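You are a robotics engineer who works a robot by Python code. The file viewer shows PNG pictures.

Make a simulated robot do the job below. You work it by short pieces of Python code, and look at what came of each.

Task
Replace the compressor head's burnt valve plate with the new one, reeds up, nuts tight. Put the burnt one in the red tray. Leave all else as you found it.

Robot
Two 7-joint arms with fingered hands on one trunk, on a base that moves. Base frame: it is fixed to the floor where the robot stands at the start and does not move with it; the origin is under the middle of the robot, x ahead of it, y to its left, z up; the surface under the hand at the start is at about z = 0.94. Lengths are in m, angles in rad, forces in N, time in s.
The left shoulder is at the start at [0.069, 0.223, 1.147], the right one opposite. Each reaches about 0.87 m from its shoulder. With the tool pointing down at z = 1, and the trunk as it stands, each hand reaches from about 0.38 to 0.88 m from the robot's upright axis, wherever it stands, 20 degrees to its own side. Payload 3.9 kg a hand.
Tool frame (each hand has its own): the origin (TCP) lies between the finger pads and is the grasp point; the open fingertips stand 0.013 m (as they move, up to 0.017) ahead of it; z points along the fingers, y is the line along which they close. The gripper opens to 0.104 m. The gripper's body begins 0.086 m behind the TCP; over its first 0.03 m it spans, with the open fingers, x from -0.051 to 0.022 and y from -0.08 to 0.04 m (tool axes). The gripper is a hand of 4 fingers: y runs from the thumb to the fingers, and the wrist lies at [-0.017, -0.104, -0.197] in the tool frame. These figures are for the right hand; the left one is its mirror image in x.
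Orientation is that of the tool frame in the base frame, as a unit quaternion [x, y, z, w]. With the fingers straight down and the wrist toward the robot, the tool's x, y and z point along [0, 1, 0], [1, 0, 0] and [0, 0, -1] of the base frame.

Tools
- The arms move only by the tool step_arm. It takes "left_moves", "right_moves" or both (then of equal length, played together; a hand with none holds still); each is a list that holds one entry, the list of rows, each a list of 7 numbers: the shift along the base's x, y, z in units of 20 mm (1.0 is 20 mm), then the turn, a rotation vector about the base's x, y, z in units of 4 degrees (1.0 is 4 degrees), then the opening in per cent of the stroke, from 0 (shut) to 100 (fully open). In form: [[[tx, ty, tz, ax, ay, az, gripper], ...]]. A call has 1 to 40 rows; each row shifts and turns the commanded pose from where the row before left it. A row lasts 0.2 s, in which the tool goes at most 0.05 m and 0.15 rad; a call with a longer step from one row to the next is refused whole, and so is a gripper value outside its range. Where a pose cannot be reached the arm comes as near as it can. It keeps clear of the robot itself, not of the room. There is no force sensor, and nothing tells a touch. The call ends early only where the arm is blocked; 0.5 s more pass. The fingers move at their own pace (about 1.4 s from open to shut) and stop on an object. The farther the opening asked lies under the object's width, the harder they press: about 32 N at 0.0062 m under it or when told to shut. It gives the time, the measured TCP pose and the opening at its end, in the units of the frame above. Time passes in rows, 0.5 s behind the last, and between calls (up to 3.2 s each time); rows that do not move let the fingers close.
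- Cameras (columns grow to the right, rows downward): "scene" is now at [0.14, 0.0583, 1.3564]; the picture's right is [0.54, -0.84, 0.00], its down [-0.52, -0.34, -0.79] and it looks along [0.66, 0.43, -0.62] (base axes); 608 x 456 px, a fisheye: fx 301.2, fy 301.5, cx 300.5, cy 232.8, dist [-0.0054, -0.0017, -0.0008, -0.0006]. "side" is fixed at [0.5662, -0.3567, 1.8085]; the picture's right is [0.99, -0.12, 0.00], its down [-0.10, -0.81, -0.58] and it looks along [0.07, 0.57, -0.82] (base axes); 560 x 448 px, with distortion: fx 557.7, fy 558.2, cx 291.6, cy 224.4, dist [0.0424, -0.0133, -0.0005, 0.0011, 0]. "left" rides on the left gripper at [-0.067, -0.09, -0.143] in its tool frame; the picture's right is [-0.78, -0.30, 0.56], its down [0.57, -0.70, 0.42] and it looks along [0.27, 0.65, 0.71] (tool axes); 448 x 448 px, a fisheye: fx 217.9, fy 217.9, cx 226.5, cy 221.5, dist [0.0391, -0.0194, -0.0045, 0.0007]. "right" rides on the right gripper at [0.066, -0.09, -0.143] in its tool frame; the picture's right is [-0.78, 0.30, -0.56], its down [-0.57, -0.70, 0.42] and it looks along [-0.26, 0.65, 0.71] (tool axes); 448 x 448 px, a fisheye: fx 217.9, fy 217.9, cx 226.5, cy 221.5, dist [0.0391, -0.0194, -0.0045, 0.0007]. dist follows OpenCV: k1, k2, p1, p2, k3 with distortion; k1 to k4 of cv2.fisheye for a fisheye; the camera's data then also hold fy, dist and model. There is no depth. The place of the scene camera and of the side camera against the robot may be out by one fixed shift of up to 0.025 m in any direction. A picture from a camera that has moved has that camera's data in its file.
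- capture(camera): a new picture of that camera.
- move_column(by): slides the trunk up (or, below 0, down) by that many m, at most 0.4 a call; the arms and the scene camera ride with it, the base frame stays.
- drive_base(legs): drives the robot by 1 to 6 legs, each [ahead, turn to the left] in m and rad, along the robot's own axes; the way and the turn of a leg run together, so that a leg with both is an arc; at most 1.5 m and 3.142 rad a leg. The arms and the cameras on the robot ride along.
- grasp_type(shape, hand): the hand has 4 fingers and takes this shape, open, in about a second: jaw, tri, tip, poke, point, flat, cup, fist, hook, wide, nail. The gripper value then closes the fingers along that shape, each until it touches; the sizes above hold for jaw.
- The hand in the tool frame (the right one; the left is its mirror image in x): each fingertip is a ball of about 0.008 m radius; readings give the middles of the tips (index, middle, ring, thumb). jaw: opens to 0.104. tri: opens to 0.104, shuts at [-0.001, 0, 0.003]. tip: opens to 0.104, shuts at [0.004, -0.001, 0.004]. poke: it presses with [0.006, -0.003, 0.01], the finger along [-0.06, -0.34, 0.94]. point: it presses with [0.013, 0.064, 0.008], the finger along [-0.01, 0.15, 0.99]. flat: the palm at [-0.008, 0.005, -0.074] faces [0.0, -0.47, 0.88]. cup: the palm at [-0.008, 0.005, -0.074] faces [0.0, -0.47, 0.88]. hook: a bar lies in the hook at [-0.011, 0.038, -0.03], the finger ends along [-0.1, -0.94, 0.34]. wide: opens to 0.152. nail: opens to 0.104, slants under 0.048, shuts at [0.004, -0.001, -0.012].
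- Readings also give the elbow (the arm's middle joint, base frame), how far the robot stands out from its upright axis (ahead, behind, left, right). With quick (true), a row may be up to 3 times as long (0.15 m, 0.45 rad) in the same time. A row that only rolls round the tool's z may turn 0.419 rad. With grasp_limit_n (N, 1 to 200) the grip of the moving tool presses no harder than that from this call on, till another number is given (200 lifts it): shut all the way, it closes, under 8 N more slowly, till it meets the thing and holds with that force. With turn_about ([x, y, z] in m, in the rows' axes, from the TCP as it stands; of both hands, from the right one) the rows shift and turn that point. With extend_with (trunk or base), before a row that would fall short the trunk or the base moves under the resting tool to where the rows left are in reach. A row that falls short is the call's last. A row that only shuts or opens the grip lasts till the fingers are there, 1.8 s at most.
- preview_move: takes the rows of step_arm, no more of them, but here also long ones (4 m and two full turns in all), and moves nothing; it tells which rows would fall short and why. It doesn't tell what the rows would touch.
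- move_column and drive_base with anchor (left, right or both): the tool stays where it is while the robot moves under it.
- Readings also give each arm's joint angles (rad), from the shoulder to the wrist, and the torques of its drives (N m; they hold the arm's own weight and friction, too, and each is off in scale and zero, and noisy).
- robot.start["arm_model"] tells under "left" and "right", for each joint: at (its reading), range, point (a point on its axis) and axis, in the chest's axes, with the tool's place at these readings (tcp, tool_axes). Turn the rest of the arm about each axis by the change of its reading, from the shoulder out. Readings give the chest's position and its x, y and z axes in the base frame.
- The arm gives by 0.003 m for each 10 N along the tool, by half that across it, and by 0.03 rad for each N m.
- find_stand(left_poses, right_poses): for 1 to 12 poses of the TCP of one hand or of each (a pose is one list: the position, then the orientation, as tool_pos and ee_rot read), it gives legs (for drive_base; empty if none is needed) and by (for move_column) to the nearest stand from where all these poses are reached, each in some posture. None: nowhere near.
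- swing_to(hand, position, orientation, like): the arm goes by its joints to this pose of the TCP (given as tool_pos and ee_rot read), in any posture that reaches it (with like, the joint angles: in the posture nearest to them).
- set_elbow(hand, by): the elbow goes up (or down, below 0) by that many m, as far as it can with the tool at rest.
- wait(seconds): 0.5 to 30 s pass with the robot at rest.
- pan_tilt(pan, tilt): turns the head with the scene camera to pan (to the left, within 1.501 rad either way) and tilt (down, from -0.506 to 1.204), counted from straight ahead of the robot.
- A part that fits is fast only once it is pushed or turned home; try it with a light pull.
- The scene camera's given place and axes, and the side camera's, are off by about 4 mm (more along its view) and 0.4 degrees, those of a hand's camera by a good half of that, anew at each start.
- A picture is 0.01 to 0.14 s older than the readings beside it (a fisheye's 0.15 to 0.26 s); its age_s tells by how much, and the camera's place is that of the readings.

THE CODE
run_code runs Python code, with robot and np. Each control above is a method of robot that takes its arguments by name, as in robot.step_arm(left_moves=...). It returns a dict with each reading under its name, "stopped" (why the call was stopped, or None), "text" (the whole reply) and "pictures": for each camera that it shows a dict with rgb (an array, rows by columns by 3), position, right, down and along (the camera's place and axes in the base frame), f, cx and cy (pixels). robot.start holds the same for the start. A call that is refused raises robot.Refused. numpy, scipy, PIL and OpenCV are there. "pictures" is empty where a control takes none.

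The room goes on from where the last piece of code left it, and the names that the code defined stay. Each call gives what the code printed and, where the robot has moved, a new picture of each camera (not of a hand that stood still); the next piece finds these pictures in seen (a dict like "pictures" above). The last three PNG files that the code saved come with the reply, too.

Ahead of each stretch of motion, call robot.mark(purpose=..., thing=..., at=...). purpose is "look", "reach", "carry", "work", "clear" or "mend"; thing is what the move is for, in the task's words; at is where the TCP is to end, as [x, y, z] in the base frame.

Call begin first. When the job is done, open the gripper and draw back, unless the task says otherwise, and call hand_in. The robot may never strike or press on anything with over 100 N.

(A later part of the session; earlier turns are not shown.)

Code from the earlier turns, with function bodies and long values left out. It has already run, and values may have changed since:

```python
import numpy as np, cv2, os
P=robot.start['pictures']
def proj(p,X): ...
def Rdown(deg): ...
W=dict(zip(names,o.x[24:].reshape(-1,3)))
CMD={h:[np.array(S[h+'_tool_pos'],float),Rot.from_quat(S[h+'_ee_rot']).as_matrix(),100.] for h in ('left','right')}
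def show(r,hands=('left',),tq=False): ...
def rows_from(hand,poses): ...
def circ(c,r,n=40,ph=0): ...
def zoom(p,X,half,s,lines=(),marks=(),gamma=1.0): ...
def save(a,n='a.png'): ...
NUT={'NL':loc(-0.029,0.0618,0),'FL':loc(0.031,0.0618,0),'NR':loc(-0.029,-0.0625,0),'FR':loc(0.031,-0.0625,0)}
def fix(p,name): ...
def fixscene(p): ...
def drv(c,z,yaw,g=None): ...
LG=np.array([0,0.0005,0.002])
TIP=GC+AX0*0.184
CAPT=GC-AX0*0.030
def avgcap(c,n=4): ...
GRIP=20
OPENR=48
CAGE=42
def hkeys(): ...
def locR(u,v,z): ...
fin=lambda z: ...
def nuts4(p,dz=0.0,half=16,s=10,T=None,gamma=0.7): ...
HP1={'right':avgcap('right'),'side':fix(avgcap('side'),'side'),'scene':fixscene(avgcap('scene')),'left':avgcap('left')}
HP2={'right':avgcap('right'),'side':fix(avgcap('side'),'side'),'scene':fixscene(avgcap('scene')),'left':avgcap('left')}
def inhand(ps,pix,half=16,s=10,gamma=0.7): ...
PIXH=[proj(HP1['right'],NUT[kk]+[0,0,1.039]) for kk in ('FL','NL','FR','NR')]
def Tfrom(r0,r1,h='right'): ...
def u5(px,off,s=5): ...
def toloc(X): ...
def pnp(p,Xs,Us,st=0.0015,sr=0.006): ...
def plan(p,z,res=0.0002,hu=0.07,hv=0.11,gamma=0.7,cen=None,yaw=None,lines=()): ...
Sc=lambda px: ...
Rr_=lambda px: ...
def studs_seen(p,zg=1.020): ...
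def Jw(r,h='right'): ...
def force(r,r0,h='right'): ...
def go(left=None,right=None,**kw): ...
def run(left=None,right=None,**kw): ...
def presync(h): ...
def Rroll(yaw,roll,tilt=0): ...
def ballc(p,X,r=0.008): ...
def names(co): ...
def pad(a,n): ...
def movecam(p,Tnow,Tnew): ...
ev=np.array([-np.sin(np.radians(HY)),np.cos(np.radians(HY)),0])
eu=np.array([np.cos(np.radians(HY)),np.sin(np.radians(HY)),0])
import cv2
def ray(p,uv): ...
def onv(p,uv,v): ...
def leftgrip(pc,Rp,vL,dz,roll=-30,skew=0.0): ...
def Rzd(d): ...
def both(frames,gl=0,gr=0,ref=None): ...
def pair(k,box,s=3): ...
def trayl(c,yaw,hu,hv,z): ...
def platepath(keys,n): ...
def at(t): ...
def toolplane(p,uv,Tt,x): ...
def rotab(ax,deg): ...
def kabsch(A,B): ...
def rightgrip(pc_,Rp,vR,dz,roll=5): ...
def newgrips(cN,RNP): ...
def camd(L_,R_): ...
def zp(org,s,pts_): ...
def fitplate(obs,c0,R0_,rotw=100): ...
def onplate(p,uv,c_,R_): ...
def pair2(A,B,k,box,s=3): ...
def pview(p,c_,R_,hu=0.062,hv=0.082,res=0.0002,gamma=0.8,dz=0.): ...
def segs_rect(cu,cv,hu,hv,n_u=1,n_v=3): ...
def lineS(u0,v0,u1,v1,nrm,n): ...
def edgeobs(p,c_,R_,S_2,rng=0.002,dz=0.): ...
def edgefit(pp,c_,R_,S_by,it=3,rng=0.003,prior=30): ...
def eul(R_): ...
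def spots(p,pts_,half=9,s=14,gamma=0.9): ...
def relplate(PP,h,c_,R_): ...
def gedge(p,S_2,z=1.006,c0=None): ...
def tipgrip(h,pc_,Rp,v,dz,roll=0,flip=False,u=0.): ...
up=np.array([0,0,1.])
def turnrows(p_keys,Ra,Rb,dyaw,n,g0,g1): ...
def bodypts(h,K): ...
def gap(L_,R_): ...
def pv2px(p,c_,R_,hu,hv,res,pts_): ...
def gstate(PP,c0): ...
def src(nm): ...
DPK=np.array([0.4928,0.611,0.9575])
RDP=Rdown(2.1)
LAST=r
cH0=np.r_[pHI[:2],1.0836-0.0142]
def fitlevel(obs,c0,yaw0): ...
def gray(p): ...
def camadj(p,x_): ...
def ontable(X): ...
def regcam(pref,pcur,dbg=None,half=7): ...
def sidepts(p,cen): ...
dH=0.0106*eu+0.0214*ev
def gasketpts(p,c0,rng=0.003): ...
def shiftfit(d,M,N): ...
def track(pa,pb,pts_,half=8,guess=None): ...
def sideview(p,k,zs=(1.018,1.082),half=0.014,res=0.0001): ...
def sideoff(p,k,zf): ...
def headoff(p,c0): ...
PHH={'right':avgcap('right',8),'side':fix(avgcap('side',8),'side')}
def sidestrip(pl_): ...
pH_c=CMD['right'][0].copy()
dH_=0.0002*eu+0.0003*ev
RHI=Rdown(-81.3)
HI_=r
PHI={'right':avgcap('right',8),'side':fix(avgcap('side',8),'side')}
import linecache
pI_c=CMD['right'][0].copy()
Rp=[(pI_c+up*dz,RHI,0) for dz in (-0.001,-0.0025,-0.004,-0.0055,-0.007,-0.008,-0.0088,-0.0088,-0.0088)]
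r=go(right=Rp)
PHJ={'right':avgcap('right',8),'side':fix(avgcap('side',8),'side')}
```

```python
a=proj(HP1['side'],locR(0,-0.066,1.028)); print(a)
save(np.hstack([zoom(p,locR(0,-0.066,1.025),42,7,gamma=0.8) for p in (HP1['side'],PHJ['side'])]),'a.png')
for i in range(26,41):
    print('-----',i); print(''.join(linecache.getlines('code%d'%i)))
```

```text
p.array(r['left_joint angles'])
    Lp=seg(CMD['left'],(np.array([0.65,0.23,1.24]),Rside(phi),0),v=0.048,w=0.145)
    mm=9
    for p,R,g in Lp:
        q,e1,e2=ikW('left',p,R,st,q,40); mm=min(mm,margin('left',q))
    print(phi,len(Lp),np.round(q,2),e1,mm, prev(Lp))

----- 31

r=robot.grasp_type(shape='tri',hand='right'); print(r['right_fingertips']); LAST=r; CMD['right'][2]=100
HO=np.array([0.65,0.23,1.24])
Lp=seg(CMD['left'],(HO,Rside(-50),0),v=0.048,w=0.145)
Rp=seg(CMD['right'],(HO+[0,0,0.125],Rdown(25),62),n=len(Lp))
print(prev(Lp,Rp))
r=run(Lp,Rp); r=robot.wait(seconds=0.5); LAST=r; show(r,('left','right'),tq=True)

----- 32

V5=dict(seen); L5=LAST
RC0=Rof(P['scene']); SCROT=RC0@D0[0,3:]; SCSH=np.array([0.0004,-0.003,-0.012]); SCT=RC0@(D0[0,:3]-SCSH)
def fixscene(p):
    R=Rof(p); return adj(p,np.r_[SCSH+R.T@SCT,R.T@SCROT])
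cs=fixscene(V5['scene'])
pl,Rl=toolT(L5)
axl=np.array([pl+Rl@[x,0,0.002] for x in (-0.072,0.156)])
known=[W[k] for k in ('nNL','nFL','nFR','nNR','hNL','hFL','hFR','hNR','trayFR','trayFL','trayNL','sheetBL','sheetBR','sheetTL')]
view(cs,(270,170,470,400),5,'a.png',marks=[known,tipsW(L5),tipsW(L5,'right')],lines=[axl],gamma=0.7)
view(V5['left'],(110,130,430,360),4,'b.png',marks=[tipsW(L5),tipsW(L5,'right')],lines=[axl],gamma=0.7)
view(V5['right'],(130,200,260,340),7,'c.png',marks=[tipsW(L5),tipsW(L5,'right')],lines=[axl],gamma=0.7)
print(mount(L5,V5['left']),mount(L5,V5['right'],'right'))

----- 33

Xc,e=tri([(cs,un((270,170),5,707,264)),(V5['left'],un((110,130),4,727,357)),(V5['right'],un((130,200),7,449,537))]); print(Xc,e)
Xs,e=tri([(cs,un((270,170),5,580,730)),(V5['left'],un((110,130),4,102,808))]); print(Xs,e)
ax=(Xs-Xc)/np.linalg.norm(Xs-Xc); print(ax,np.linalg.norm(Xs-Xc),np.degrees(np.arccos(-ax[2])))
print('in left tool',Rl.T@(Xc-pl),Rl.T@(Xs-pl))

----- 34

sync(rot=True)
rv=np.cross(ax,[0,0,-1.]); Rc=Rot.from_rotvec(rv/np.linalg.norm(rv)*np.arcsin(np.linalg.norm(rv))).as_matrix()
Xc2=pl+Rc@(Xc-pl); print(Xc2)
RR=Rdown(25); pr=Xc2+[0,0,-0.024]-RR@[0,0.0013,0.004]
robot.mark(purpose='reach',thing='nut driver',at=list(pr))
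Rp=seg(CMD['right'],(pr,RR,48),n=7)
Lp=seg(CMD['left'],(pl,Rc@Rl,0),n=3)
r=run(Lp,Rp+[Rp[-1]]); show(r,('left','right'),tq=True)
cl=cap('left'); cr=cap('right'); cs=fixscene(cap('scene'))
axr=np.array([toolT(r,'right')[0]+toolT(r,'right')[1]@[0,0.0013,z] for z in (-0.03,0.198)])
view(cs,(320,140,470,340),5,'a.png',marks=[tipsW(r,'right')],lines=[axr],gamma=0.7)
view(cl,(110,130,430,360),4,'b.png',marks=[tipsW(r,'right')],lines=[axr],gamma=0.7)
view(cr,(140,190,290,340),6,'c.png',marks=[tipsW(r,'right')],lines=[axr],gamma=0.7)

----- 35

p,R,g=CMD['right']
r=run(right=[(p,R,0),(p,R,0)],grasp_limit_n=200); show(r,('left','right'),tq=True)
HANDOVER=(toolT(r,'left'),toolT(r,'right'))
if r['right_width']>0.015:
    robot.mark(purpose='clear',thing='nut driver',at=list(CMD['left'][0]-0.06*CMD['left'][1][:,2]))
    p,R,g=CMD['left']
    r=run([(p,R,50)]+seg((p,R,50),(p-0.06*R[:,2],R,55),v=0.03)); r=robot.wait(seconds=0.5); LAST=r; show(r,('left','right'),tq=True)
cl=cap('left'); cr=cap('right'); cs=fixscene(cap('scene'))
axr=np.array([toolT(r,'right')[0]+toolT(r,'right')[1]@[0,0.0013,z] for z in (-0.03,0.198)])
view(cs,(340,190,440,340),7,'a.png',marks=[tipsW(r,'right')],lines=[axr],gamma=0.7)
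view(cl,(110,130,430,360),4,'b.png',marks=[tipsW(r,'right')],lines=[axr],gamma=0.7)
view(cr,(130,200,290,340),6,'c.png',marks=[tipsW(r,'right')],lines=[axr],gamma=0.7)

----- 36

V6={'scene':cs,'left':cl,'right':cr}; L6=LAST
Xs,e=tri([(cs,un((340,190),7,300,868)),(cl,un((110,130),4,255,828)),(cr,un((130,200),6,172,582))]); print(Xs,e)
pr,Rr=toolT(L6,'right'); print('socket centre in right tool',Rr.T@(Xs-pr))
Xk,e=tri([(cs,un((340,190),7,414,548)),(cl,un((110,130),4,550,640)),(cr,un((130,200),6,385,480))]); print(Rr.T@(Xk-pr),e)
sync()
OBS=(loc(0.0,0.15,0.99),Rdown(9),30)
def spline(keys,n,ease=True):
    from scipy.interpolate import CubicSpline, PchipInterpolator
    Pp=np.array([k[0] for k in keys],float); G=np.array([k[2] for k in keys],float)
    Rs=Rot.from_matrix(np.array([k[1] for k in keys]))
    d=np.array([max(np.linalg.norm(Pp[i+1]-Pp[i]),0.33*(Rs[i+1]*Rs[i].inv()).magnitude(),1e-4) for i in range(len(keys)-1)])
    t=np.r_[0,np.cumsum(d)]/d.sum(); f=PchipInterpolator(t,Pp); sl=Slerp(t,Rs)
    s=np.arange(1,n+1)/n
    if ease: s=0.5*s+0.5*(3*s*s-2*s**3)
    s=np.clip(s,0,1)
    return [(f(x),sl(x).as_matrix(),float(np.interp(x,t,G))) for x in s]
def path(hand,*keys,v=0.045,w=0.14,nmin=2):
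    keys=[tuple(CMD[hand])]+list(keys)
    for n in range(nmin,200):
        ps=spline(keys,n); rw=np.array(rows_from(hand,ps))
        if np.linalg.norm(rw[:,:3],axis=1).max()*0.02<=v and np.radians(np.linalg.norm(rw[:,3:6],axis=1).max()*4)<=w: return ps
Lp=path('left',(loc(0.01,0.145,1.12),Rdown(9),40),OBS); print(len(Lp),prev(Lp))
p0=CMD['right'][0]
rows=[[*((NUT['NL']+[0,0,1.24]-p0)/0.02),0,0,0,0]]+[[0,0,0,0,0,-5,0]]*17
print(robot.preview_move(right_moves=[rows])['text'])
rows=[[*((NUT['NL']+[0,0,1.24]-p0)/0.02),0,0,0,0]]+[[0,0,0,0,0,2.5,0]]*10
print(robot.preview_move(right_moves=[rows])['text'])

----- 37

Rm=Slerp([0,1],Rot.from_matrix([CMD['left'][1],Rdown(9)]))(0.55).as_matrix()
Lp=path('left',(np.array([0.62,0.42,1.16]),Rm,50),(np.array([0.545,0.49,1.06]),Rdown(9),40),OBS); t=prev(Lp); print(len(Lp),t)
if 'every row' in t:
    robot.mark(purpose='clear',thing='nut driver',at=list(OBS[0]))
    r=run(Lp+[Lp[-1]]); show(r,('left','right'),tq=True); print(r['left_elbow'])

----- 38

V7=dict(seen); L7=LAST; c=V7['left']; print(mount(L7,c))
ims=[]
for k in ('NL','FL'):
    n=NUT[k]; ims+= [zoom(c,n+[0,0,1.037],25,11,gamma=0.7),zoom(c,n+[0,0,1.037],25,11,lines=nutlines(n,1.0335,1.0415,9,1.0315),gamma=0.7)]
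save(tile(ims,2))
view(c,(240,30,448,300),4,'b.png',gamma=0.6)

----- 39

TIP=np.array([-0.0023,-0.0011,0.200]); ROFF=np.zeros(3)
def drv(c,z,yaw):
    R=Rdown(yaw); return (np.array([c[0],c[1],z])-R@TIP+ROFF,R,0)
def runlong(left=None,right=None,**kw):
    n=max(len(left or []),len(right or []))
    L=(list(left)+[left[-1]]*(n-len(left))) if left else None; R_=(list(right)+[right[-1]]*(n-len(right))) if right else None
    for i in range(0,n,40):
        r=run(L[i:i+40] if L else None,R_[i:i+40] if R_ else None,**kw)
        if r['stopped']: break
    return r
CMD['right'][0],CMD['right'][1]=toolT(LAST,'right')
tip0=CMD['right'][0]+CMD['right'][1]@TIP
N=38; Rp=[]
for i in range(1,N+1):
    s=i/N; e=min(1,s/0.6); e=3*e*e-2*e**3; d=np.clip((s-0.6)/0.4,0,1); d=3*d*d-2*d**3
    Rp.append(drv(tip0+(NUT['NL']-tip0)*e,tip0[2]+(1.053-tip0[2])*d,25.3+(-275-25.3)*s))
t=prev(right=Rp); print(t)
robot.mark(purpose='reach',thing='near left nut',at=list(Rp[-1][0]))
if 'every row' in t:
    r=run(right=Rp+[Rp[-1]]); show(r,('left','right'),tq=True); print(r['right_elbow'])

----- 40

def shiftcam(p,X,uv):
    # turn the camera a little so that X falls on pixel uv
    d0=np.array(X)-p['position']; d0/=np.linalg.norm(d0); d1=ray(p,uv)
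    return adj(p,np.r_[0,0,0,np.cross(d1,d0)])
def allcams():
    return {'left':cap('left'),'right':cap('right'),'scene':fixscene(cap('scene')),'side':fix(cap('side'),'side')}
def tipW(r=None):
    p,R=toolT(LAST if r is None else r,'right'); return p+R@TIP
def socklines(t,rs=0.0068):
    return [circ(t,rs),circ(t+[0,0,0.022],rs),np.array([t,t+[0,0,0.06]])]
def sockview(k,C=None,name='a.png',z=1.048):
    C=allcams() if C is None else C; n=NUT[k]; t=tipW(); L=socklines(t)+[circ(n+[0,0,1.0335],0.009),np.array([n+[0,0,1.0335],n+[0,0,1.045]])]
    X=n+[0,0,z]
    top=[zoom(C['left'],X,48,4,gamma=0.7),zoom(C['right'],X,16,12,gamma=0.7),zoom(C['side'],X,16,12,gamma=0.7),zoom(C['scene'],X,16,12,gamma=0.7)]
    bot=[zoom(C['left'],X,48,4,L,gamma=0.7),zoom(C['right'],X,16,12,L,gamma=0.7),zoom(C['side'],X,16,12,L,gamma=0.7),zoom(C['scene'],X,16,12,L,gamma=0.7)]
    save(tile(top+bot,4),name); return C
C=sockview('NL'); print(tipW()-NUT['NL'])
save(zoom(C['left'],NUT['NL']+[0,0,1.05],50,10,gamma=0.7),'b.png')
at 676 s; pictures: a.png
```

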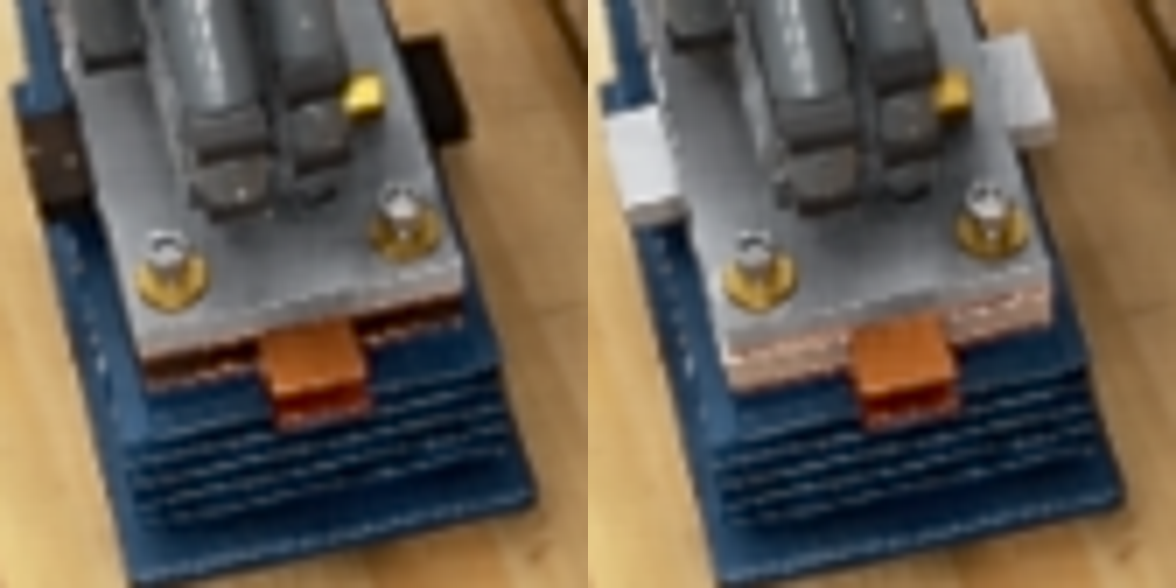

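```python
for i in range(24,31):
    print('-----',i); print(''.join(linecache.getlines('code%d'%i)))
for n in ['drv','drvo','setgrip','relearn','hover','centre','seat_turn','regrip','turn','cycle','liftoff','hop','hop2','rep','capfit','capworld','tipW','syncyaw','fullsync','pv','cage','hl']:
    try: print(src(n)); print()
    except Exception as e: print(n,'ERR',e)
```

```text
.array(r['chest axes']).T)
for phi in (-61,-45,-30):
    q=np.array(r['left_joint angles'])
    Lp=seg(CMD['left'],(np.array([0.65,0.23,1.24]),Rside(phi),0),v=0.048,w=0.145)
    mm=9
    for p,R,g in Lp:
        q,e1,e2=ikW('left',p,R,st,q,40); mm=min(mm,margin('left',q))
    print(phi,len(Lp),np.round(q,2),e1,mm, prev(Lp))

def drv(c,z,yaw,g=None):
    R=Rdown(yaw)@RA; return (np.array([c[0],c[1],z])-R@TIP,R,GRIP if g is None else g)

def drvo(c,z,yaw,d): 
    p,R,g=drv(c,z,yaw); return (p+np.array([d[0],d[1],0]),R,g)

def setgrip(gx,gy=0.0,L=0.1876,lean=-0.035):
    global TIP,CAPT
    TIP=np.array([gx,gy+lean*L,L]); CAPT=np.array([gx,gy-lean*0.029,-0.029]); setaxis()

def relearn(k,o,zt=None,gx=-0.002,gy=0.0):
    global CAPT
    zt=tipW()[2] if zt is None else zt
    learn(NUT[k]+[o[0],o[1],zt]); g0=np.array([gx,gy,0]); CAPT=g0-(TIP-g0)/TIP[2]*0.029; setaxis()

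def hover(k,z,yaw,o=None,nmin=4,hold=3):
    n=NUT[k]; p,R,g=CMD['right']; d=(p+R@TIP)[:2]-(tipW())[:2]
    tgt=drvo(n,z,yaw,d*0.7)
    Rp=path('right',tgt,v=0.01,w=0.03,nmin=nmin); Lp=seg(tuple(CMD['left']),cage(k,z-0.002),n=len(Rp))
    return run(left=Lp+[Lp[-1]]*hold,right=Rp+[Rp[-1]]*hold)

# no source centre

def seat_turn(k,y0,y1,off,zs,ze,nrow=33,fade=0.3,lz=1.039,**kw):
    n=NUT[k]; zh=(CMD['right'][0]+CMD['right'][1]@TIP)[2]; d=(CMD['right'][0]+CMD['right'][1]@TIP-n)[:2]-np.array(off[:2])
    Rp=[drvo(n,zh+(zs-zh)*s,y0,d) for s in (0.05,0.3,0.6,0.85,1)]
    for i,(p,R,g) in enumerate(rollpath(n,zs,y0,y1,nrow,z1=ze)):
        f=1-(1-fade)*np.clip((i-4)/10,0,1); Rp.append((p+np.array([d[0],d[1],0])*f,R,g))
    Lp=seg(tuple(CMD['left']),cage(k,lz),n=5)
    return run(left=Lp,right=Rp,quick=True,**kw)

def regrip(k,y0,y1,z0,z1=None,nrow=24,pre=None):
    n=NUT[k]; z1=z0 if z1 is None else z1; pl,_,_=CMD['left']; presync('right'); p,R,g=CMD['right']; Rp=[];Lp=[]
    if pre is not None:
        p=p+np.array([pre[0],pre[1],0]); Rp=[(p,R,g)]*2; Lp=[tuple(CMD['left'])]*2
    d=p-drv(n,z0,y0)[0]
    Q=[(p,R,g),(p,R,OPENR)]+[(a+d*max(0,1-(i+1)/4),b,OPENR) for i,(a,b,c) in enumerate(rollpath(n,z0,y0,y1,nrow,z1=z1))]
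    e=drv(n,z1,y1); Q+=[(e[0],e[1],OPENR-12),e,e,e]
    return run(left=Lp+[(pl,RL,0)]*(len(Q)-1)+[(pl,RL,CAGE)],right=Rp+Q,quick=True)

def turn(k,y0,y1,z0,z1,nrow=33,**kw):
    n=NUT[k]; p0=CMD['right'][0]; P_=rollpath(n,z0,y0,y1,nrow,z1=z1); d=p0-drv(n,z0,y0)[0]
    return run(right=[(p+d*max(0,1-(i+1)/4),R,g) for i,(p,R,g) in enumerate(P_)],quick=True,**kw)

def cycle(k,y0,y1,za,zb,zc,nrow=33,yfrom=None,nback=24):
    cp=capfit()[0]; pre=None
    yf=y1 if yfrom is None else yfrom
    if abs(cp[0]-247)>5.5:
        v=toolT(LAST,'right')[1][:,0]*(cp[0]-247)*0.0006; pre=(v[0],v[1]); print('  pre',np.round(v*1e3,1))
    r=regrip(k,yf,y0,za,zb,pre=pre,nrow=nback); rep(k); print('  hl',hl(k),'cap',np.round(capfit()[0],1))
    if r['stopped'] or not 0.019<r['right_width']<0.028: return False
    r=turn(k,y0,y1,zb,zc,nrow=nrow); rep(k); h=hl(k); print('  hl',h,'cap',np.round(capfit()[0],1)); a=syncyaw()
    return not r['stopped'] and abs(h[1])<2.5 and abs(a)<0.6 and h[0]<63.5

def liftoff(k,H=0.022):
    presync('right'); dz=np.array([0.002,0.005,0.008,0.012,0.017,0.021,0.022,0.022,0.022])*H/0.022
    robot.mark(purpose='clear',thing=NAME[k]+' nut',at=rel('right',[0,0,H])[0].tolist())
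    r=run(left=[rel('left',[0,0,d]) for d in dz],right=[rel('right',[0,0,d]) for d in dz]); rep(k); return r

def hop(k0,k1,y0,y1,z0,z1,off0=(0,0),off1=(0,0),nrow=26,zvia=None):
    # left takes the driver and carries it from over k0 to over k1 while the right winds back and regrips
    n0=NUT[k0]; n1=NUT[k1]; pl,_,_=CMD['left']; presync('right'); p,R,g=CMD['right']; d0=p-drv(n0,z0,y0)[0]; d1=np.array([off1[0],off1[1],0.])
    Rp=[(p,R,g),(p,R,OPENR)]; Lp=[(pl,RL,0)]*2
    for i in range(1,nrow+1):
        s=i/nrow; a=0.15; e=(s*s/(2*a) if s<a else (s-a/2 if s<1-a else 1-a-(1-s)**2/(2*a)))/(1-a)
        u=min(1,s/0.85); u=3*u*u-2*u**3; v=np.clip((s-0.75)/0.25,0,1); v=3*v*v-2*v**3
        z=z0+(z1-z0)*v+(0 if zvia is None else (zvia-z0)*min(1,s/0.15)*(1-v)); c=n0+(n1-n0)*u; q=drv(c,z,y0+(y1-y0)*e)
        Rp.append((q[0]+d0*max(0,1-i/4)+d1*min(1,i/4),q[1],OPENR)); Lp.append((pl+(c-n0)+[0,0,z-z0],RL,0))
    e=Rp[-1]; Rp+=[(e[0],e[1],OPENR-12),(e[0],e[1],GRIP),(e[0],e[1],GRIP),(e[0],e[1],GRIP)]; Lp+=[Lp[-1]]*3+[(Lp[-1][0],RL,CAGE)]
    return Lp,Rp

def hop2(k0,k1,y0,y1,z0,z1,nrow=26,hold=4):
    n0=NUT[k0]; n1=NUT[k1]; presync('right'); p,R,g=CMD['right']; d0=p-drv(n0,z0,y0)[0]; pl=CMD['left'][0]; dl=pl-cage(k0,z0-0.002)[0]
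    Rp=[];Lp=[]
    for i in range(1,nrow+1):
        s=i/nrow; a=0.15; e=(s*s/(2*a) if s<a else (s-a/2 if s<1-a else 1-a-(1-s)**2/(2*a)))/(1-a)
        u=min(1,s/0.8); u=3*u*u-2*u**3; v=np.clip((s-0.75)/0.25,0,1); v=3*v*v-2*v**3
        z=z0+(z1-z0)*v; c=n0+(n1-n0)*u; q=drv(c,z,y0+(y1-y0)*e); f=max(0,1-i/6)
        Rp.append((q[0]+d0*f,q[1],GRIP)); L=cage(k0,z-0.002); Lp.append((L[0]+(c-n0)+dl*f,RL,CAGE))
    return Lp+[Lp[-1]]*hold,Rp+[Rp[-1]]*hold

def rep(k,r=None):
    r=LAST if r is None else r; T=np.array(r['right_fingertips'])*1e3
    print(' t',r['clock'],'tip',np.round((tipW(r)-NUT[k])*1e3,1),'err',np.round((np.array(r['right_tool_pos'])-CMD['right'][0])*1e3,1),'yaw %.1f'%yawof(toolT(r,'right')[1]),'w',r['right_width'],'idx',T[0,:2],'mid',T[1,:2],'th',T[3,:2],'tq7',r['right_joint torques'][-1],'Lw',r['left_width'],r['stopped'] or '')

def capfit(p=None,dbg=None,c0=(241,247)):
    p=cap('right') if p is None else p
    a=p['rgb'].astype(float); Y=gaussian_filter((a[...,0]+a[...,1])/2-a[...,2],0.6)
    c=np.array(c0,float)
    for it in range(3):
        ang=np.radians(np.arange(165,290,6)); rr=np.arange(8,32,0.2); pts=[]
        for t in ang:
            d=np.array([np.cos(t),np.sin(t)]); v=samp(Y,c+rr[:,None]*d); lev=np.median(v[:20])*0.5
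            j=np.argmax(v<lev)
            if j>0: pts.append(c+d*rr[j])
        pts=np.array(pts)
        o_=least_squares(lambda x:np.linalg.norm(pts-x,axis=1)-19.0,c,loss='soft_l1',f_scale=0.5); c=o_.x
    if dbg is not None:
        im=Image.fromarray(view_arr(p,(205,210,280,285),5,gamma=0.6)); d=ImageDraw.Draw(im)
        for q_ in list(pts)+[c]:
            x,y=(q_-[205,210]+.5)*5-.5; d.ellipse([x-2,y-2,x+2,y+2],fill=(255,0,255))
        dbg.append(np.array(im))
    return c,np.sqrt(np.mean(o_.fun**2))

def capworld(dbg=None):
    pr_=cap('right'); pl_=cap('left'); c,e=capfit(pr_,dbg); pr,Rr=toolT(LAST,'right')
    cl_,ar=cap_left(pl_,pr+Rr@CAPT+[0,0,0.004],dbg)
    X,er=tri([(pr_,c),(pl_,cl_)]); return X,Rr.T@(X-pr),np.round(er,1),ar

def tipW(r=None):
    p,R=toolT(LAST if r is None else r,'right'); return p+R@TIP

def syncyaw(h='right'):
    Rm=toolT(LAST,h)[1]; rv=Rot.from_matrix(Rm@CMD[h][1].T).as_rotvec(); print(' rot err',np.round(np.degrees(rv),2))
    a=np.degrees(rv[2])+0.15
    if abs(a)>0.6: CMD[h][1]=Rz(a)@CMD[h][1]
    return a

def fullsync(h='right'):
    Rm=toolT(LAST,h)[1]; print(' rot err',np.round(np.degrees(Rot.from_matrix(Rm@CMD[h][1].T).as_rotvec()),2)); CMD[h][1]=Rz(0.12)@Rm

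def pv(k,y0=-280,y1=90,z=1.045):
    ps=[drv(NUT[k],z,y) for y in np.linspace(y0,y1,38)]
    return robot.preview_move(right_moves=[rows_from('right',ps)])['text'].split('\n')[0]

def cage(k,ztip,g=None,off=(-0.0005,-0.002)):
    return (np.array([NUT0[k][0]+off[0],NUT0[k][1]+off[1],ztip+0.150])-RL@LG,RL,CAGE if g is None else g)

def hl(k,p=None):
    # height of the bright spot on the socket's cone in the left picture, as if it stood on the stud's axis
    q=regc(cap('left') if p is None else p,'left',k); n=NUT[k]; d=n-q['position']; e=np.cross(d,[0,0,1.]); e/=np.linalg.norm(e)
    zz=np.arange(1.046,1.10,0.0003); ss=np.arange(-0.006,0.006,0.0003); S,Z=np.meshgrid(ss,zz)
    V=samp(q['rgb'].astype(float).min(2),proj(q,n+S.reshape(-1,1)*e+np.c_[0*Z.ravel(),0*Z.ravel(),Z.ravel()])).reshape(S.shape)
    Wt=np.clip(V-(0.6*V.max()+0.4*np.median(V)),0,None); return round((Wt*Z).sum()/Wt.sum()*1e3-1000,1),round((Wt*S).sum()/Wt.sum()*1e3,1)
at 676 s; pictures: none, as the robot has not moved
```

```python
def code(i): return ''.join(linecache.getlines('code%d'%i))
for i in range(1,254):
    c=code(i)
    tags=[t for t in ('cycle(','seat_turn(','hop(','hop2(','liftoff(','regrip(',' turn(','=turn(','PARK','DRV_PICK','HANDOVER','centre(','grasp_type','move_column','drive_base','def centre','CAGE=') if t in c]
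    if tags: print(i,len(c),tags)
```

```text
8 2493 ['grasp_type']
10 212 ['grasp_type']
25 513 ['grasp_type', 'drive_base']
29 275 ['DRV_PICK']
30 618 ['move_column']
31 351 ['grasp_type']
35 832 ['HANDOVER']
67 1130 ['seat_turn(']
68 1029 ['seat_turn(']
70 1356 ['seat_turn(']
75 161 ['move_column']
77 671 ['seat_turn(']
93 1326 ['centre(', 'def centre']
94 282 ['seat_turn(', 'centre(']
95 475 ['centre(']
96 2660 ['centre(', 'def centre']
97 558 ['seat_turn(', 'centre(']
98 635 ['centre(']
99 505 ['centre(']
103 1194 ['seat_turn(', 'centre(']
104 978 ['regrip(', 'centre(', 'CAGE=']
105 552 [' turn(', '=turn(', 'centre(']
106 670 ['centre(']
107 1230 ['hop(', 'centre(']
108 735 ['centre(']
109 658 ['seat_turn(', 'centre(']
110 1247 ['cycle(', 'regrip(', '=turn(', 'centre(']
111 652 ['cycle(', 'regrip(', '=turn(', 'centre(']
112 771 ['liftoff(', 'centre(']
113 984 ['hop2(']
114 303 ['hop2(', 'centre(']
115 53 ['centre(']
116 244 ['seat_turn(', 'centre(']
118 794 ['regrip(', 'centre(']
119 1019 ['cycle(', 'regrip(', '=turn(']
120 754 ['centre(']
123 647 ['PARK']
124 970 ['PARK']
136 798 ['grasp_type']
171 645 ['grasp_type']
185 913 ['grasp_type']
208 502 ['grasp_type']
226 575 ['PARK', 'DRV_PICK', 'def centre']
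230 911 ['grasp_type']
at 676 s; pictures: none, as the robot has not moved
```

```python
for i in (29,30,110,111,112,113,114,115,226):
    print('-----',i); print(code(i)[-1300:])
for n in ['rollpath','presync','setaxis','learn','nut_fit','regc','refcam']:
    try: print(src(n)); print()
    except Exception as e: print(n,'ERR',e)
```

```text
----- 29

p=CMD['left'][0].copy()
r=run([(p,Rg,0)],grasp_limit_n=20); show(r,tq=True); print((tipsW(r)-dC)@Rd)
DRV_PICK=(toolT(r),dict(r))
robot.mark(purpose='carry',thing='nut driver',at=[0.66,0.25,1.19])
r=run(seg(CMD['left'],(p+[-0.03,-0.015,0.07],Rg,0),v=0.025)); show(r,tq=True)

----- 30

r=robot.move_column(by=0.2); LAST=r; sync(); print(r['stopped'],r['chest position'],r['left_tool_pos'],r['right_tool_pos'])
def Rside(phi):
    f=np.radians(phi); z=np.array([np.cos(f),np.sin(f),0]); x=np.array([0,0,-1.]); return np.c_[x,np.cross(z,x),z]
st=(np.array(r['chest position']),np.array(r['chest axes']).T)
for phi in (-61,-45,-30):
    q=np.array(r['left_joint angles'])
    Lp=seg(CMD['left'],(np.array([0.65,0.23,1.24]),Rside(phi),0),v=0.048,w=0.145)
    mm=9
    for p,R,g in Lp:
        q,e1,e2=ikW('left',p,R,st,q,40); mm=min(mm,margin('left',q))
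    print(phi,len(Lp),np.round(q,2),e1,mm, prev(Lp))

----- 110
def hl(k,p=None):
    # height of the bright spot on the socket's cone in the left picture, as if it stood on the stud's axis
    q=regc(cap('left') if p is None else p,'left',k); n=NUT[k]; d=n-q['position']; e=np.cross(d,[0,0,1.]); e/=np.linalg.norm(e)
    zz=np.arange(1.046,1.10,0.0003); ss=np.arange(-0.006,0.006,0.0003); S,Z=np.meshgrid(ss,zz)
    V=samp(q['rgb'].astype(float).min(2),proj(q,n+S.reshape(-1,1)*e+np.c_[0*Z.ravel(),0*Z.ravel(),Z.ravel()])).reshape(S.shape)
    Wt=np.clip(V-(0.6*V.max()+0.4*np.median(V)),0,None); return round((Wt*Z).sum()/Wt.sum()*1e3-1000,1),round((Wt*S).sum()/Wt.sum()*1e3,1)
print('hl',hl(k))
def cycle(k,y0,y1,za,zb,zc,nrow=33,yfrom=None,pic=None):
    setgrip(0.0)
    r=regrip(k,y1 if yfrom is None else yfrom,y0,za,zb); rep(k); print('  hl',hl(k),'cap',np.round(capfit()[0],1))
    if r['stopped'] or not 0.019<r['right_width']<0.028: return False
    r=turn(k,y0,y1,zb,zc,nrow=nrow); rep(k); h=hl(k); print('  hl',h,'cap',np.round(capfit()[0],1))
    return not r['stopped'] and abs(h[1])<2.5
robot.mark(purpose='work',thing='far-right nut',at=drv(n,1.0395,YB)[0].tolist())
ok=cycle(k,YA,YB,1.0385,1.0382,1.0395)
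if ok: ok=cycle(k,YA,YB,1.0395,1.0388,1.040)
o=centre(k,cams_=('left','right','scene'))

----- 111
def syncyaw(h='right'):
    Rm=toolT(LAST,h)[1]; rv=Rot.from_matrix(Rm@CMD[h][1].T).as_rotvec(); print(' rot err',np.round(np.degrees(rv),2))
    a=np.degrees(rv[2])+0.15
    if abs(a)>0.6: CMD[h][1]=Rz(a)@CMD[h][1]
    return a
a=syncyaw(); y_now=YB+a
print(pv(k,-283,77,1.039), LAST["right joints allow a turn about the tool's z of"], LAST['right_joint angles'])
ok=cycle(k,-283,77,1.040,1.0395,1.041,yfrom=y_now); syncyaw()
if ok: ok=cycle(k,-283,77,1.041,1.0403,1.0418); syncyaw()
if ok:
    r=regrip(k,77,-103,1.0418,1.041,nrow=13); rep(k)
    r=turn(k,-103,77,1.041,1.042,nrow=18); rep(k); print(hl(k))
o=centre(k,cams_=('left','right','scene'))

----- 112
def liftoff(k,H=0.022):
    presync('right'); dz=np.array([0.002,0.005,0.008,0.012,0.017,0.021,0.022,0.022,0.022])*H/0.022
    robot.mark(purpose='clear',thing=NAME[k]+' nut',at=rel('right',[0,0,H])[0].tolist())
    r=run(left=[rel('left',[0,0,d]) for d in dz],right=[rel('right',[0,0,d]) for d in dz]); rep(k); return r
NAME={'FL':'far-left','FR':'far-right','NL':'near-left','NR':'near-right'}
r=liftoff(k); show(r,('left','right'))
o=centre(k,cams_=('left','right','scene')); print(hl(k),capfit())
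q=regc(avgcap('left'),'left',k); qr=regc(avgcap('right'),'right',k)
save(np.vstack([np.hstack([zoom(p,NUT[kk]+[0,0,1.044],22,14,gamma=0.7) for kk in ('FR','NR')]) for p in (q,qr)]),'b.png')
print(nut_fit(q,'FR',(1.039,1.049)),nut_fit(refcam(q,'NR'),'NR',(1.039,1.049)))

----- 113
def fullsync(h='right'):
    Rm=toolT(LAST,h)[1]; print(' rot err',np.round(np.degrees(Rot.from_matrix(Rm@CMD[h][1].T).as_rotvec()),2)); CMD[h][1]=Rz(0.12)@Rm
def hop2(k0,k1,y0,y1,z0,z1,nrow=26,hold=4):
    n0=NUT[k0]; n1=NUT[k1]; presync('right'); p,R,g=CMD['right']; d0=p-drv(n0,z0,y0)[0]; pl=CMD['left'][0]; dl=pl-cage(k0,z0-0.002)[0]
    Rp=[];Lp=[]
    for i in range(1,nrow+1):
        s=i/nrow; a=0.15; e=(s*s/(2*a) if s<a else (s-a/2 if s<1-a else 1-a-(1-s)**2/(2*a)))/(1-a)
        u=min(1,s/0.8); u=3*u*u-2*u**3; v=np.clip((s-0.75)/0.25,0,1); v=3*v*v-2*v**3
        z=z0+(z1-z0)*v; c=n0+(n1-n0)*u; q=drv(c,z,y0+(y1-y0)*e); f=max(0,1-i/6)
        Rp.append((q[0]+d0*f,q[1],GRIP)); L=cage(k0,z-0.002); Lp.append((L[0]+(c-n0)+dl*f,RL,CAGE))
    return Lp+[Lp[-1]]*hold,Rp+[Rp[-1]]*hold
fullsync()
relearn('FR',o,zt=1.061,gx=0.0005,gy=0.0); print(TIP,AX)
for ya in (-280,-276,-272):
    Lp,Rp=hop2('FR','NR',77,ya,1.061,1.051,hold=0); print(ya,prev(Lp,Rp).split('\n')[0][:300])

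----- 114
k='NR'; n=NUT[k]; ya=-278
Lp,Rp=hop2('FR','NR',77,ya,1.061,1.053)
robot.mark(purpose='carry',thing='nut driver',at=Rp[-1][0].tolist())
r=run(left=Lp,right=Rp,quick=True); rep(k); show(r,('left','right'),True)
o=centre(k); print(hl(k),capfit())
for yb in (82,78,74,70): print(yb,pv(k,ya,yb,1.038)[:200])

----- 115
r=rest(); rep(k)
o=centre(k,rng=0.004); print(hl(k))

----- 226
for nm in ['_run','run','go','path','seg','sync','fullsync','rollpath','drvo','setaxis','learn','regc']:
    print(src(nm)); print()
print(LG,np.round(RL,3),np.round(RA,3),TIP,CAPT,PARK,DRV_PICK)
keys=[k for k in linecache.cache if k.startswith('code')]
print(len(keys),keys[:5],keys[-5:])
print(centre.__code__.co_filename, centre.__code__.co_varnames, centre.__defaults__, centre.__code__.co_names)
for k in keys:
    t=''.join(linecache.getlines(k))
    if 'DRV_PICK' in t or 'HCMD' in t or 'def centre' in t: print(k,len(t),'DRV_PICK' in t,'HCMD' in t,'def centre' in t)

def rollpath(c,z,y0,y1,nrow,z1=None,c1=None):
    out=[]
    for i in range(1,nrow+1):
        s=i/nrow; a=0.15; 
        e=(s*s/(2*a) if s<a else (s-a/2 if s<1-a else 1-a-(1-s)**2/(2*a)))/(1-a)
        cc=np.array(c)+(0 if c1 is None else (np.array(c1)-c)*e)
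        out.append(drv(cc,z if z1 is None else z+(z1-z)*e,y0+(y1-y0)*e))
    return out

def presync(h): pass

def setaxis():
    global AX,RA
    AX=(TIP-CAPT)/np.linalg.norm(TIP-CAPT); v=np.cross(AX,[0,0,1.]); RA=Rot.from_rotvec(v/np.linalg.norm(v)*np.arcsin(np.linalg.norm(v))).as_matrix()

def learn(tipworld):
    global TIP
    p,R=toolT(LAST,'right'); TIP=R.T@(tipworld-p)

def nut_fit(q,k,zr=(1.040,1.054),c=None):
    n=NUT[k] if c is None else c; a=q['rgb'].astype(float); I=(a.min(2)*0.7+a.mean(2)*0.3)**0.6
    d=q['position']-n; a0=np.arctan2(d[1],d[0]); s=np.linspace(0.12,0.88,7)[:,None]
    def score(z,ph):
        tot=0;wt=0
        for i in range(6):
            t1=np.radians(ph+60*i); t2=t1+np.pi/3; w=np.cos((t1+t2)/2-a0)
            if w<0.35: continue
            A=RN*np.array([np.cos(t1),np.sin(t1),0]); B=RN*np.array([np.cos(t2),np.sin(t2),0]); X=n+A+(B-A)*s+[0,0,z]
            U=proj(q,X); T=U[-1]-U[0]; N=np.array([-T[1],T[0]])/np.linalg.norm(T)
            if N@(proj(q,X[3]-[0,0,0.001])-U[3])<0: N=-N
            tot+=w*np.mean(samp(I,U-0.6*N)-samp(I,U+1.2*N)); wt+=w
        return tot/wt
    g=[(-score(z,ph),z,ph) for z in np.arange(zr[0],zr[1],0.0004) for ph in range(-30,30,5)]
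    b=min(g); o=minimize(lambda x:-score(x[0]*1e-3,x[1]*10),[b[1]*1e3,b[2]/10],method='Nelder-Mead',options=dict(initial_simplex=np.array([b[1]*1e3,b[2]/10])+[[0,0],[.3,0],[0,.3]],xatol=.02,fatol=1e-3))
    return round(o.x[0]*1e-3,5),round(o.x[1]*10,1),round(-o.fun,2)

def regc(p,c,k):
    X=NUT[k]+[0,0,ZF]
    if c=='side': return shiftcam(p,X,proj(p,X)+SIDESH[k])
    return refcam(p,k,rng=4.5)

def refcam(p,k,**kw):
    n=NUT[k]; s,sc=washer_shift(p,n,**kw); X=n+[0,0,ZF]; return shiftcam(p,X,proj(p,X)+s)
at 676 s; pictures: none, as the robot has not moved
```

```python
print(W.keys())
BL=np.array(W['sheetBL']); BR=np.array(W['sheetBR']); TL=np.array(W['sheetTL']); print(BL,BR,TL)
def sheetview(p,res=0.0004,gamma=0.9):
    ex=(BR-BL); ey=(BL-TL); nx=int(np.linalg.norm(ex)/res); ny=int(np.linalg.norm(ey)/res)
    S,T=np.meshgrid(np.linspace(-0.02,1.02,nx),np.linspace(-0.02,1.02,ny))
    X=TL+S.reshape(-1,1)*ex+T.reshape(-1,1)*ey
    U=proj(p,X).reshape(ny,nx,2).astype(np.float32)
    im=cv2.remap(p['rgb'].astype(np.float32),U[...,0],U[...,1],cv2.INTER_CUBIC)
    return (255*np.clip(im/255,0,1)**gamma).astype(np.uint8)
save(sheetview(PHJ['side']),'a.png')
save(sheetview(fixscene(P['scene'])),'b.png')
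```

```text
dict_keys(['nNL', 'nFL', 'nFR', 'nNR', 'hNL', 'hFL', 'hFR', 'hNR', 'trayFR', 'trayNRb', 'trayNL', 'trayFL', 'rib1far', 'rib2far', 'rib1near', 'rib3near', 'rib4near', 'sheetTL', 'sheetBL', 'sheetBR', 'drv_collar', 'drv_cap', 'drv_sock', 'baseNR', 'baseNL'])
[0.8054 0.2358 0.9444] [ 0.9044 -0.1744  0.9446] [0.9518 0.2709 1.2075]
at 676 s; pictures: a.png, b.png
```

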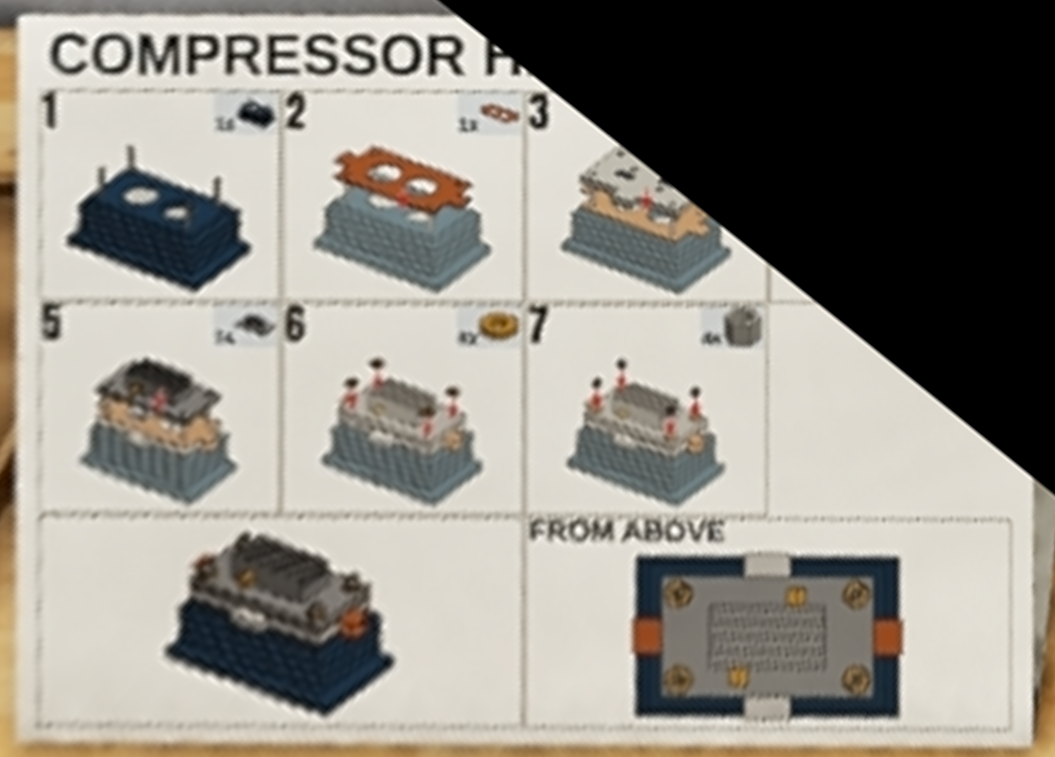

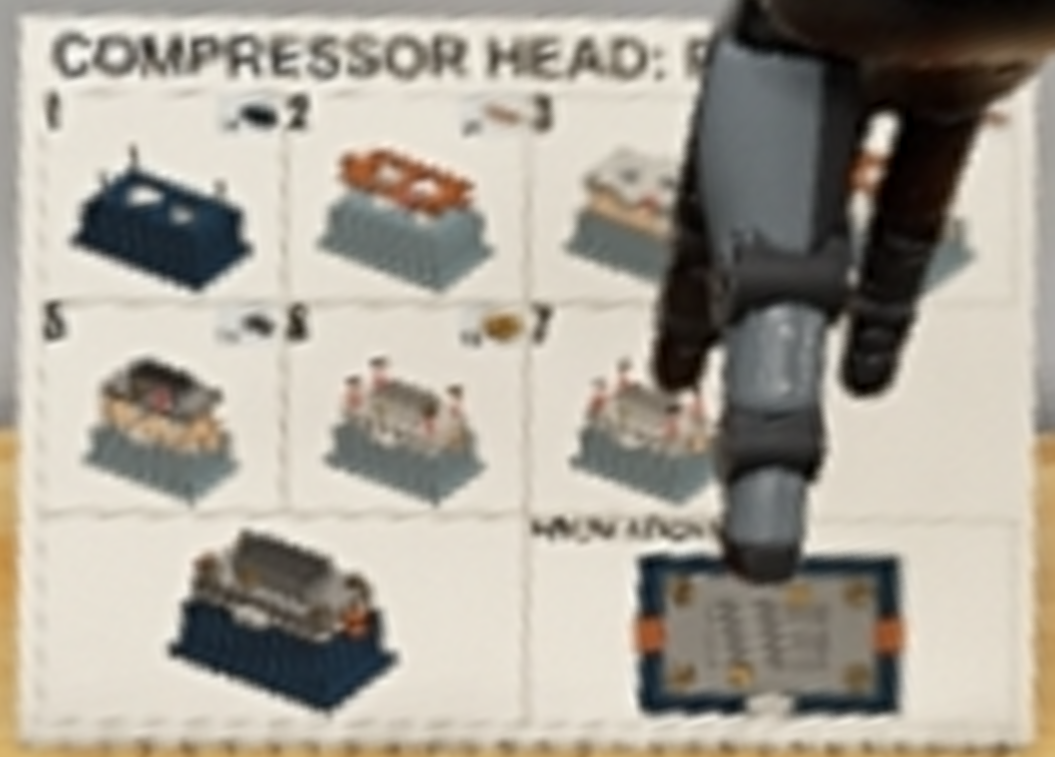

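```python
print(LAST['right_joint angles'],LAST['right_elbow'],LAST['left_joint angles'],LAST['left_elbow'],LAST['chest position'])
print(LAST['left_fingertips'],LG,GRIP,OPENR,CAGE,TIP,CAPT)
p0=CMD['right'][0].copy()
for k in ('NR','FL','NL','FR'):
    for ya,yb in ((80,-280),):
        ps=[(p0+[0,0,0.04],RHI,86),(p0+[0,0,0.12],Rdown(-50),86),(NUT[k]+[0,0,1.28],Rdown(20),60),drv(NUT[k],1.13,ya),drv(NUT[k],1.06,ya),drv(NUT[k],1.042,ya)]+[drv(NUT[k],1.04,y) for y in np.linspace(ya,yb,31)[1:]]
        print(k,ya,yb,robot.preview_move(right_moves=[rows_from('right',ps)])['text'][:600])
```

```text
[1.524, 0.103, -1.782, 1.189, -1.506, 1.716, -0.045] [0.5741, 0.1478, 1.4043] [0.853, 1.663, -1.847, 2.026, -0.396, -0.283, 1.939] [0.1661, 0.6932, 1.4606] [0.1814, 0.1695, 1.4317]
[[-0.0101, 0.032, 0.0048], [0.0105, -0.0031, -0.0455], [0.0302, -0.0074, -0.0537], [0.0004, -0.0339, 0.0034]] [0.     0.0005 0.002 ] 20 48 42 [ 0.     -0.0066  0.189 ] [ 0.     0.001 -0.029]
NR 80 -280 every row is in reach
right fingertips at the last pose, as now bent (base frame): [[0.52, 0.318, 1.227], [0.542, 0.314, 1.227], [0.552, 0.261, 1.293], [0.516, 0.227, 1.225]]
FL 80 -280 every row is in reach
right fingertips at the last pose, as now bent (base frame): [[0.56, 0.45, 1.227], [0.582, 0.446, 1.227], [0.592, 0.394, 1.293], [0.556, 0.36, 1.225]]
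NL 80 -280 every row is in reach
right fingertips at the last pose, as now bent (base frame): [[0.501, 0.441, 1.227], [0.523, 0.437, 1.227], [0.533, 0.384, 1.293], [0.496, 0.35, 1.225]]
FR 80 -280 right hand would fall short: row 5, 6 (row 5: joint 7 at its end (1 is at the shoulder); short by 0.063 m and 0.035 rad; another posture of the arm reaches the last pose; with extend_with the robot looks for a place from which the rows are in reach)
right fingertips at the last pose, as now bent (base frame): [[0.58, 0.327, 1.227], [0.601, 0.324, 1.227], [0.611, 0.271, 1.293], [0.575, 0.237, 1.225]]
at 676 s; pictures: scene, side
```

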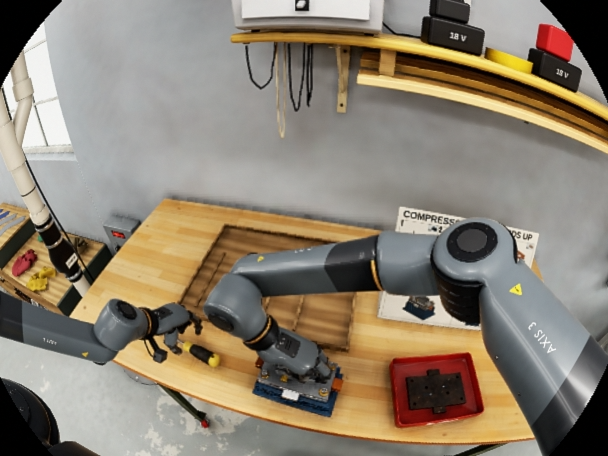

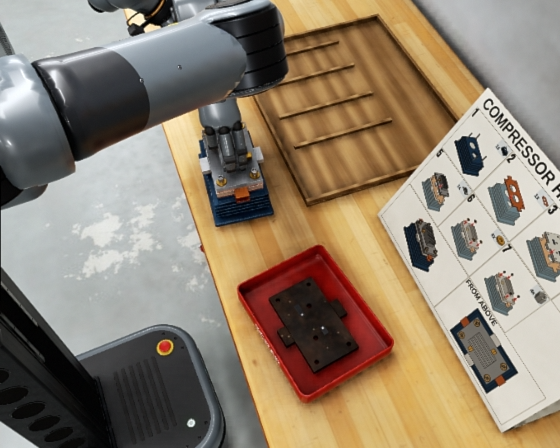

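```python
robot.mark(purpose='reach',thing='nut driver',at=DPK.tolist())
r=robot.grasp_type(shape='jaw',hand='left'); LAST=r; CMD['left'][2]=100; show(r,('left','right')); print(r['left_fingertips'])
pl_=avgcap('left',4); sc_=fixscene(avgcap('scene',4))
cE=np.array([0.4955,0.535,0.956]); sE=np.array([0.487,0.7646,0.956])
tipsP=[DPK+RDP@np.array(t) for t in ([-0.01,0.033,0.004],[0.011,0.033,0.004],[0.033,0.033,0.0],[0,-0.034,0.003])]
save(np.hstack([zoom(pl_,DPK,120,3,[np.array([cE,sE])]+[circ(t,0.008) for t in tipsP],gamma=0.7),zoom(sc_,DPK,60,6,[np.array([cE,sE])]+[circ(t,0.008) for t in tipsP],gamma=0.7)]),'a.png')
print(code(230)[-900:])
```

```text
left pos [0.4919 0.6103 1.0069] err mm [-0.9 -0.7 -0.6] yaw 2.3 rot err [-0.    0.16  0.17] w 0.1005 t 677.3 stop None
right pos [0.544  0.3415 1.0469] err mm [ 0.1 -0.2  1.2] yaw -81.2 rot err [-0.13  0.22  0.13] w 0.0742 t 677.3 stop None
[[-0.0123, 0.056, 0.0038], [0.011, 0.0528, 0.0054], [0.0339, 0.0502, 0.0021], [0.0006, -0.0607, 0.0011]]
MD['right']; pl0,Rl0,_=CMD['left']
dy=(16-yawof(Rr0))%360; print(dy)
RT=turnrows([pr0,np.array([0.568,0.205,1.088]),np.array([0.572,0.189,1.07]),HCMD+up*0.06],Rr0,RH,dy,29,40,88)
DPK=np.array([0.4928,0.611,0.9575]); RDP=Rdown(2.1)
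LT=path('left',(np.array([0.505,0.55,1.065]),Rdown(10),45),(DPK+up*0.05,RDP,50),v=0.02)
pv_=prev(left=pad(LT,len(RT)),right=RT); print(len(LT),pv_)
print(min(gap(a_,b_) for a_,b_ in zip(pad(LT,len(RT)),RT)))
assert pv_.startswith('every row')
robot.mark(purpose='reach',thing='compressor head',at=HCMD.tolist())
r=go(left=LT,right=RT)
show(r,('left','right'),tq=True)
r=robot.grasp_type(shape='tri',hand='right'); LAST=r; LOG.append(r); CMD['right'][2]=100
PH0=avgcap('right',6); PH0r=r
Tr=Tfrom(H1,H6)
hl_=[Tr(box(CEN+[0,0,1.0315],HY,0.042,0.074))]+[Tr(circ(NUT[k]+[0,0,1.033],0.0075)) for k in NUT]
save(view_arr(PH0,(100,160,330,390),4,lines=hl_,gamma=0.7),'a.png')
at 677 s; pictures: scene, left, side, a.png
```

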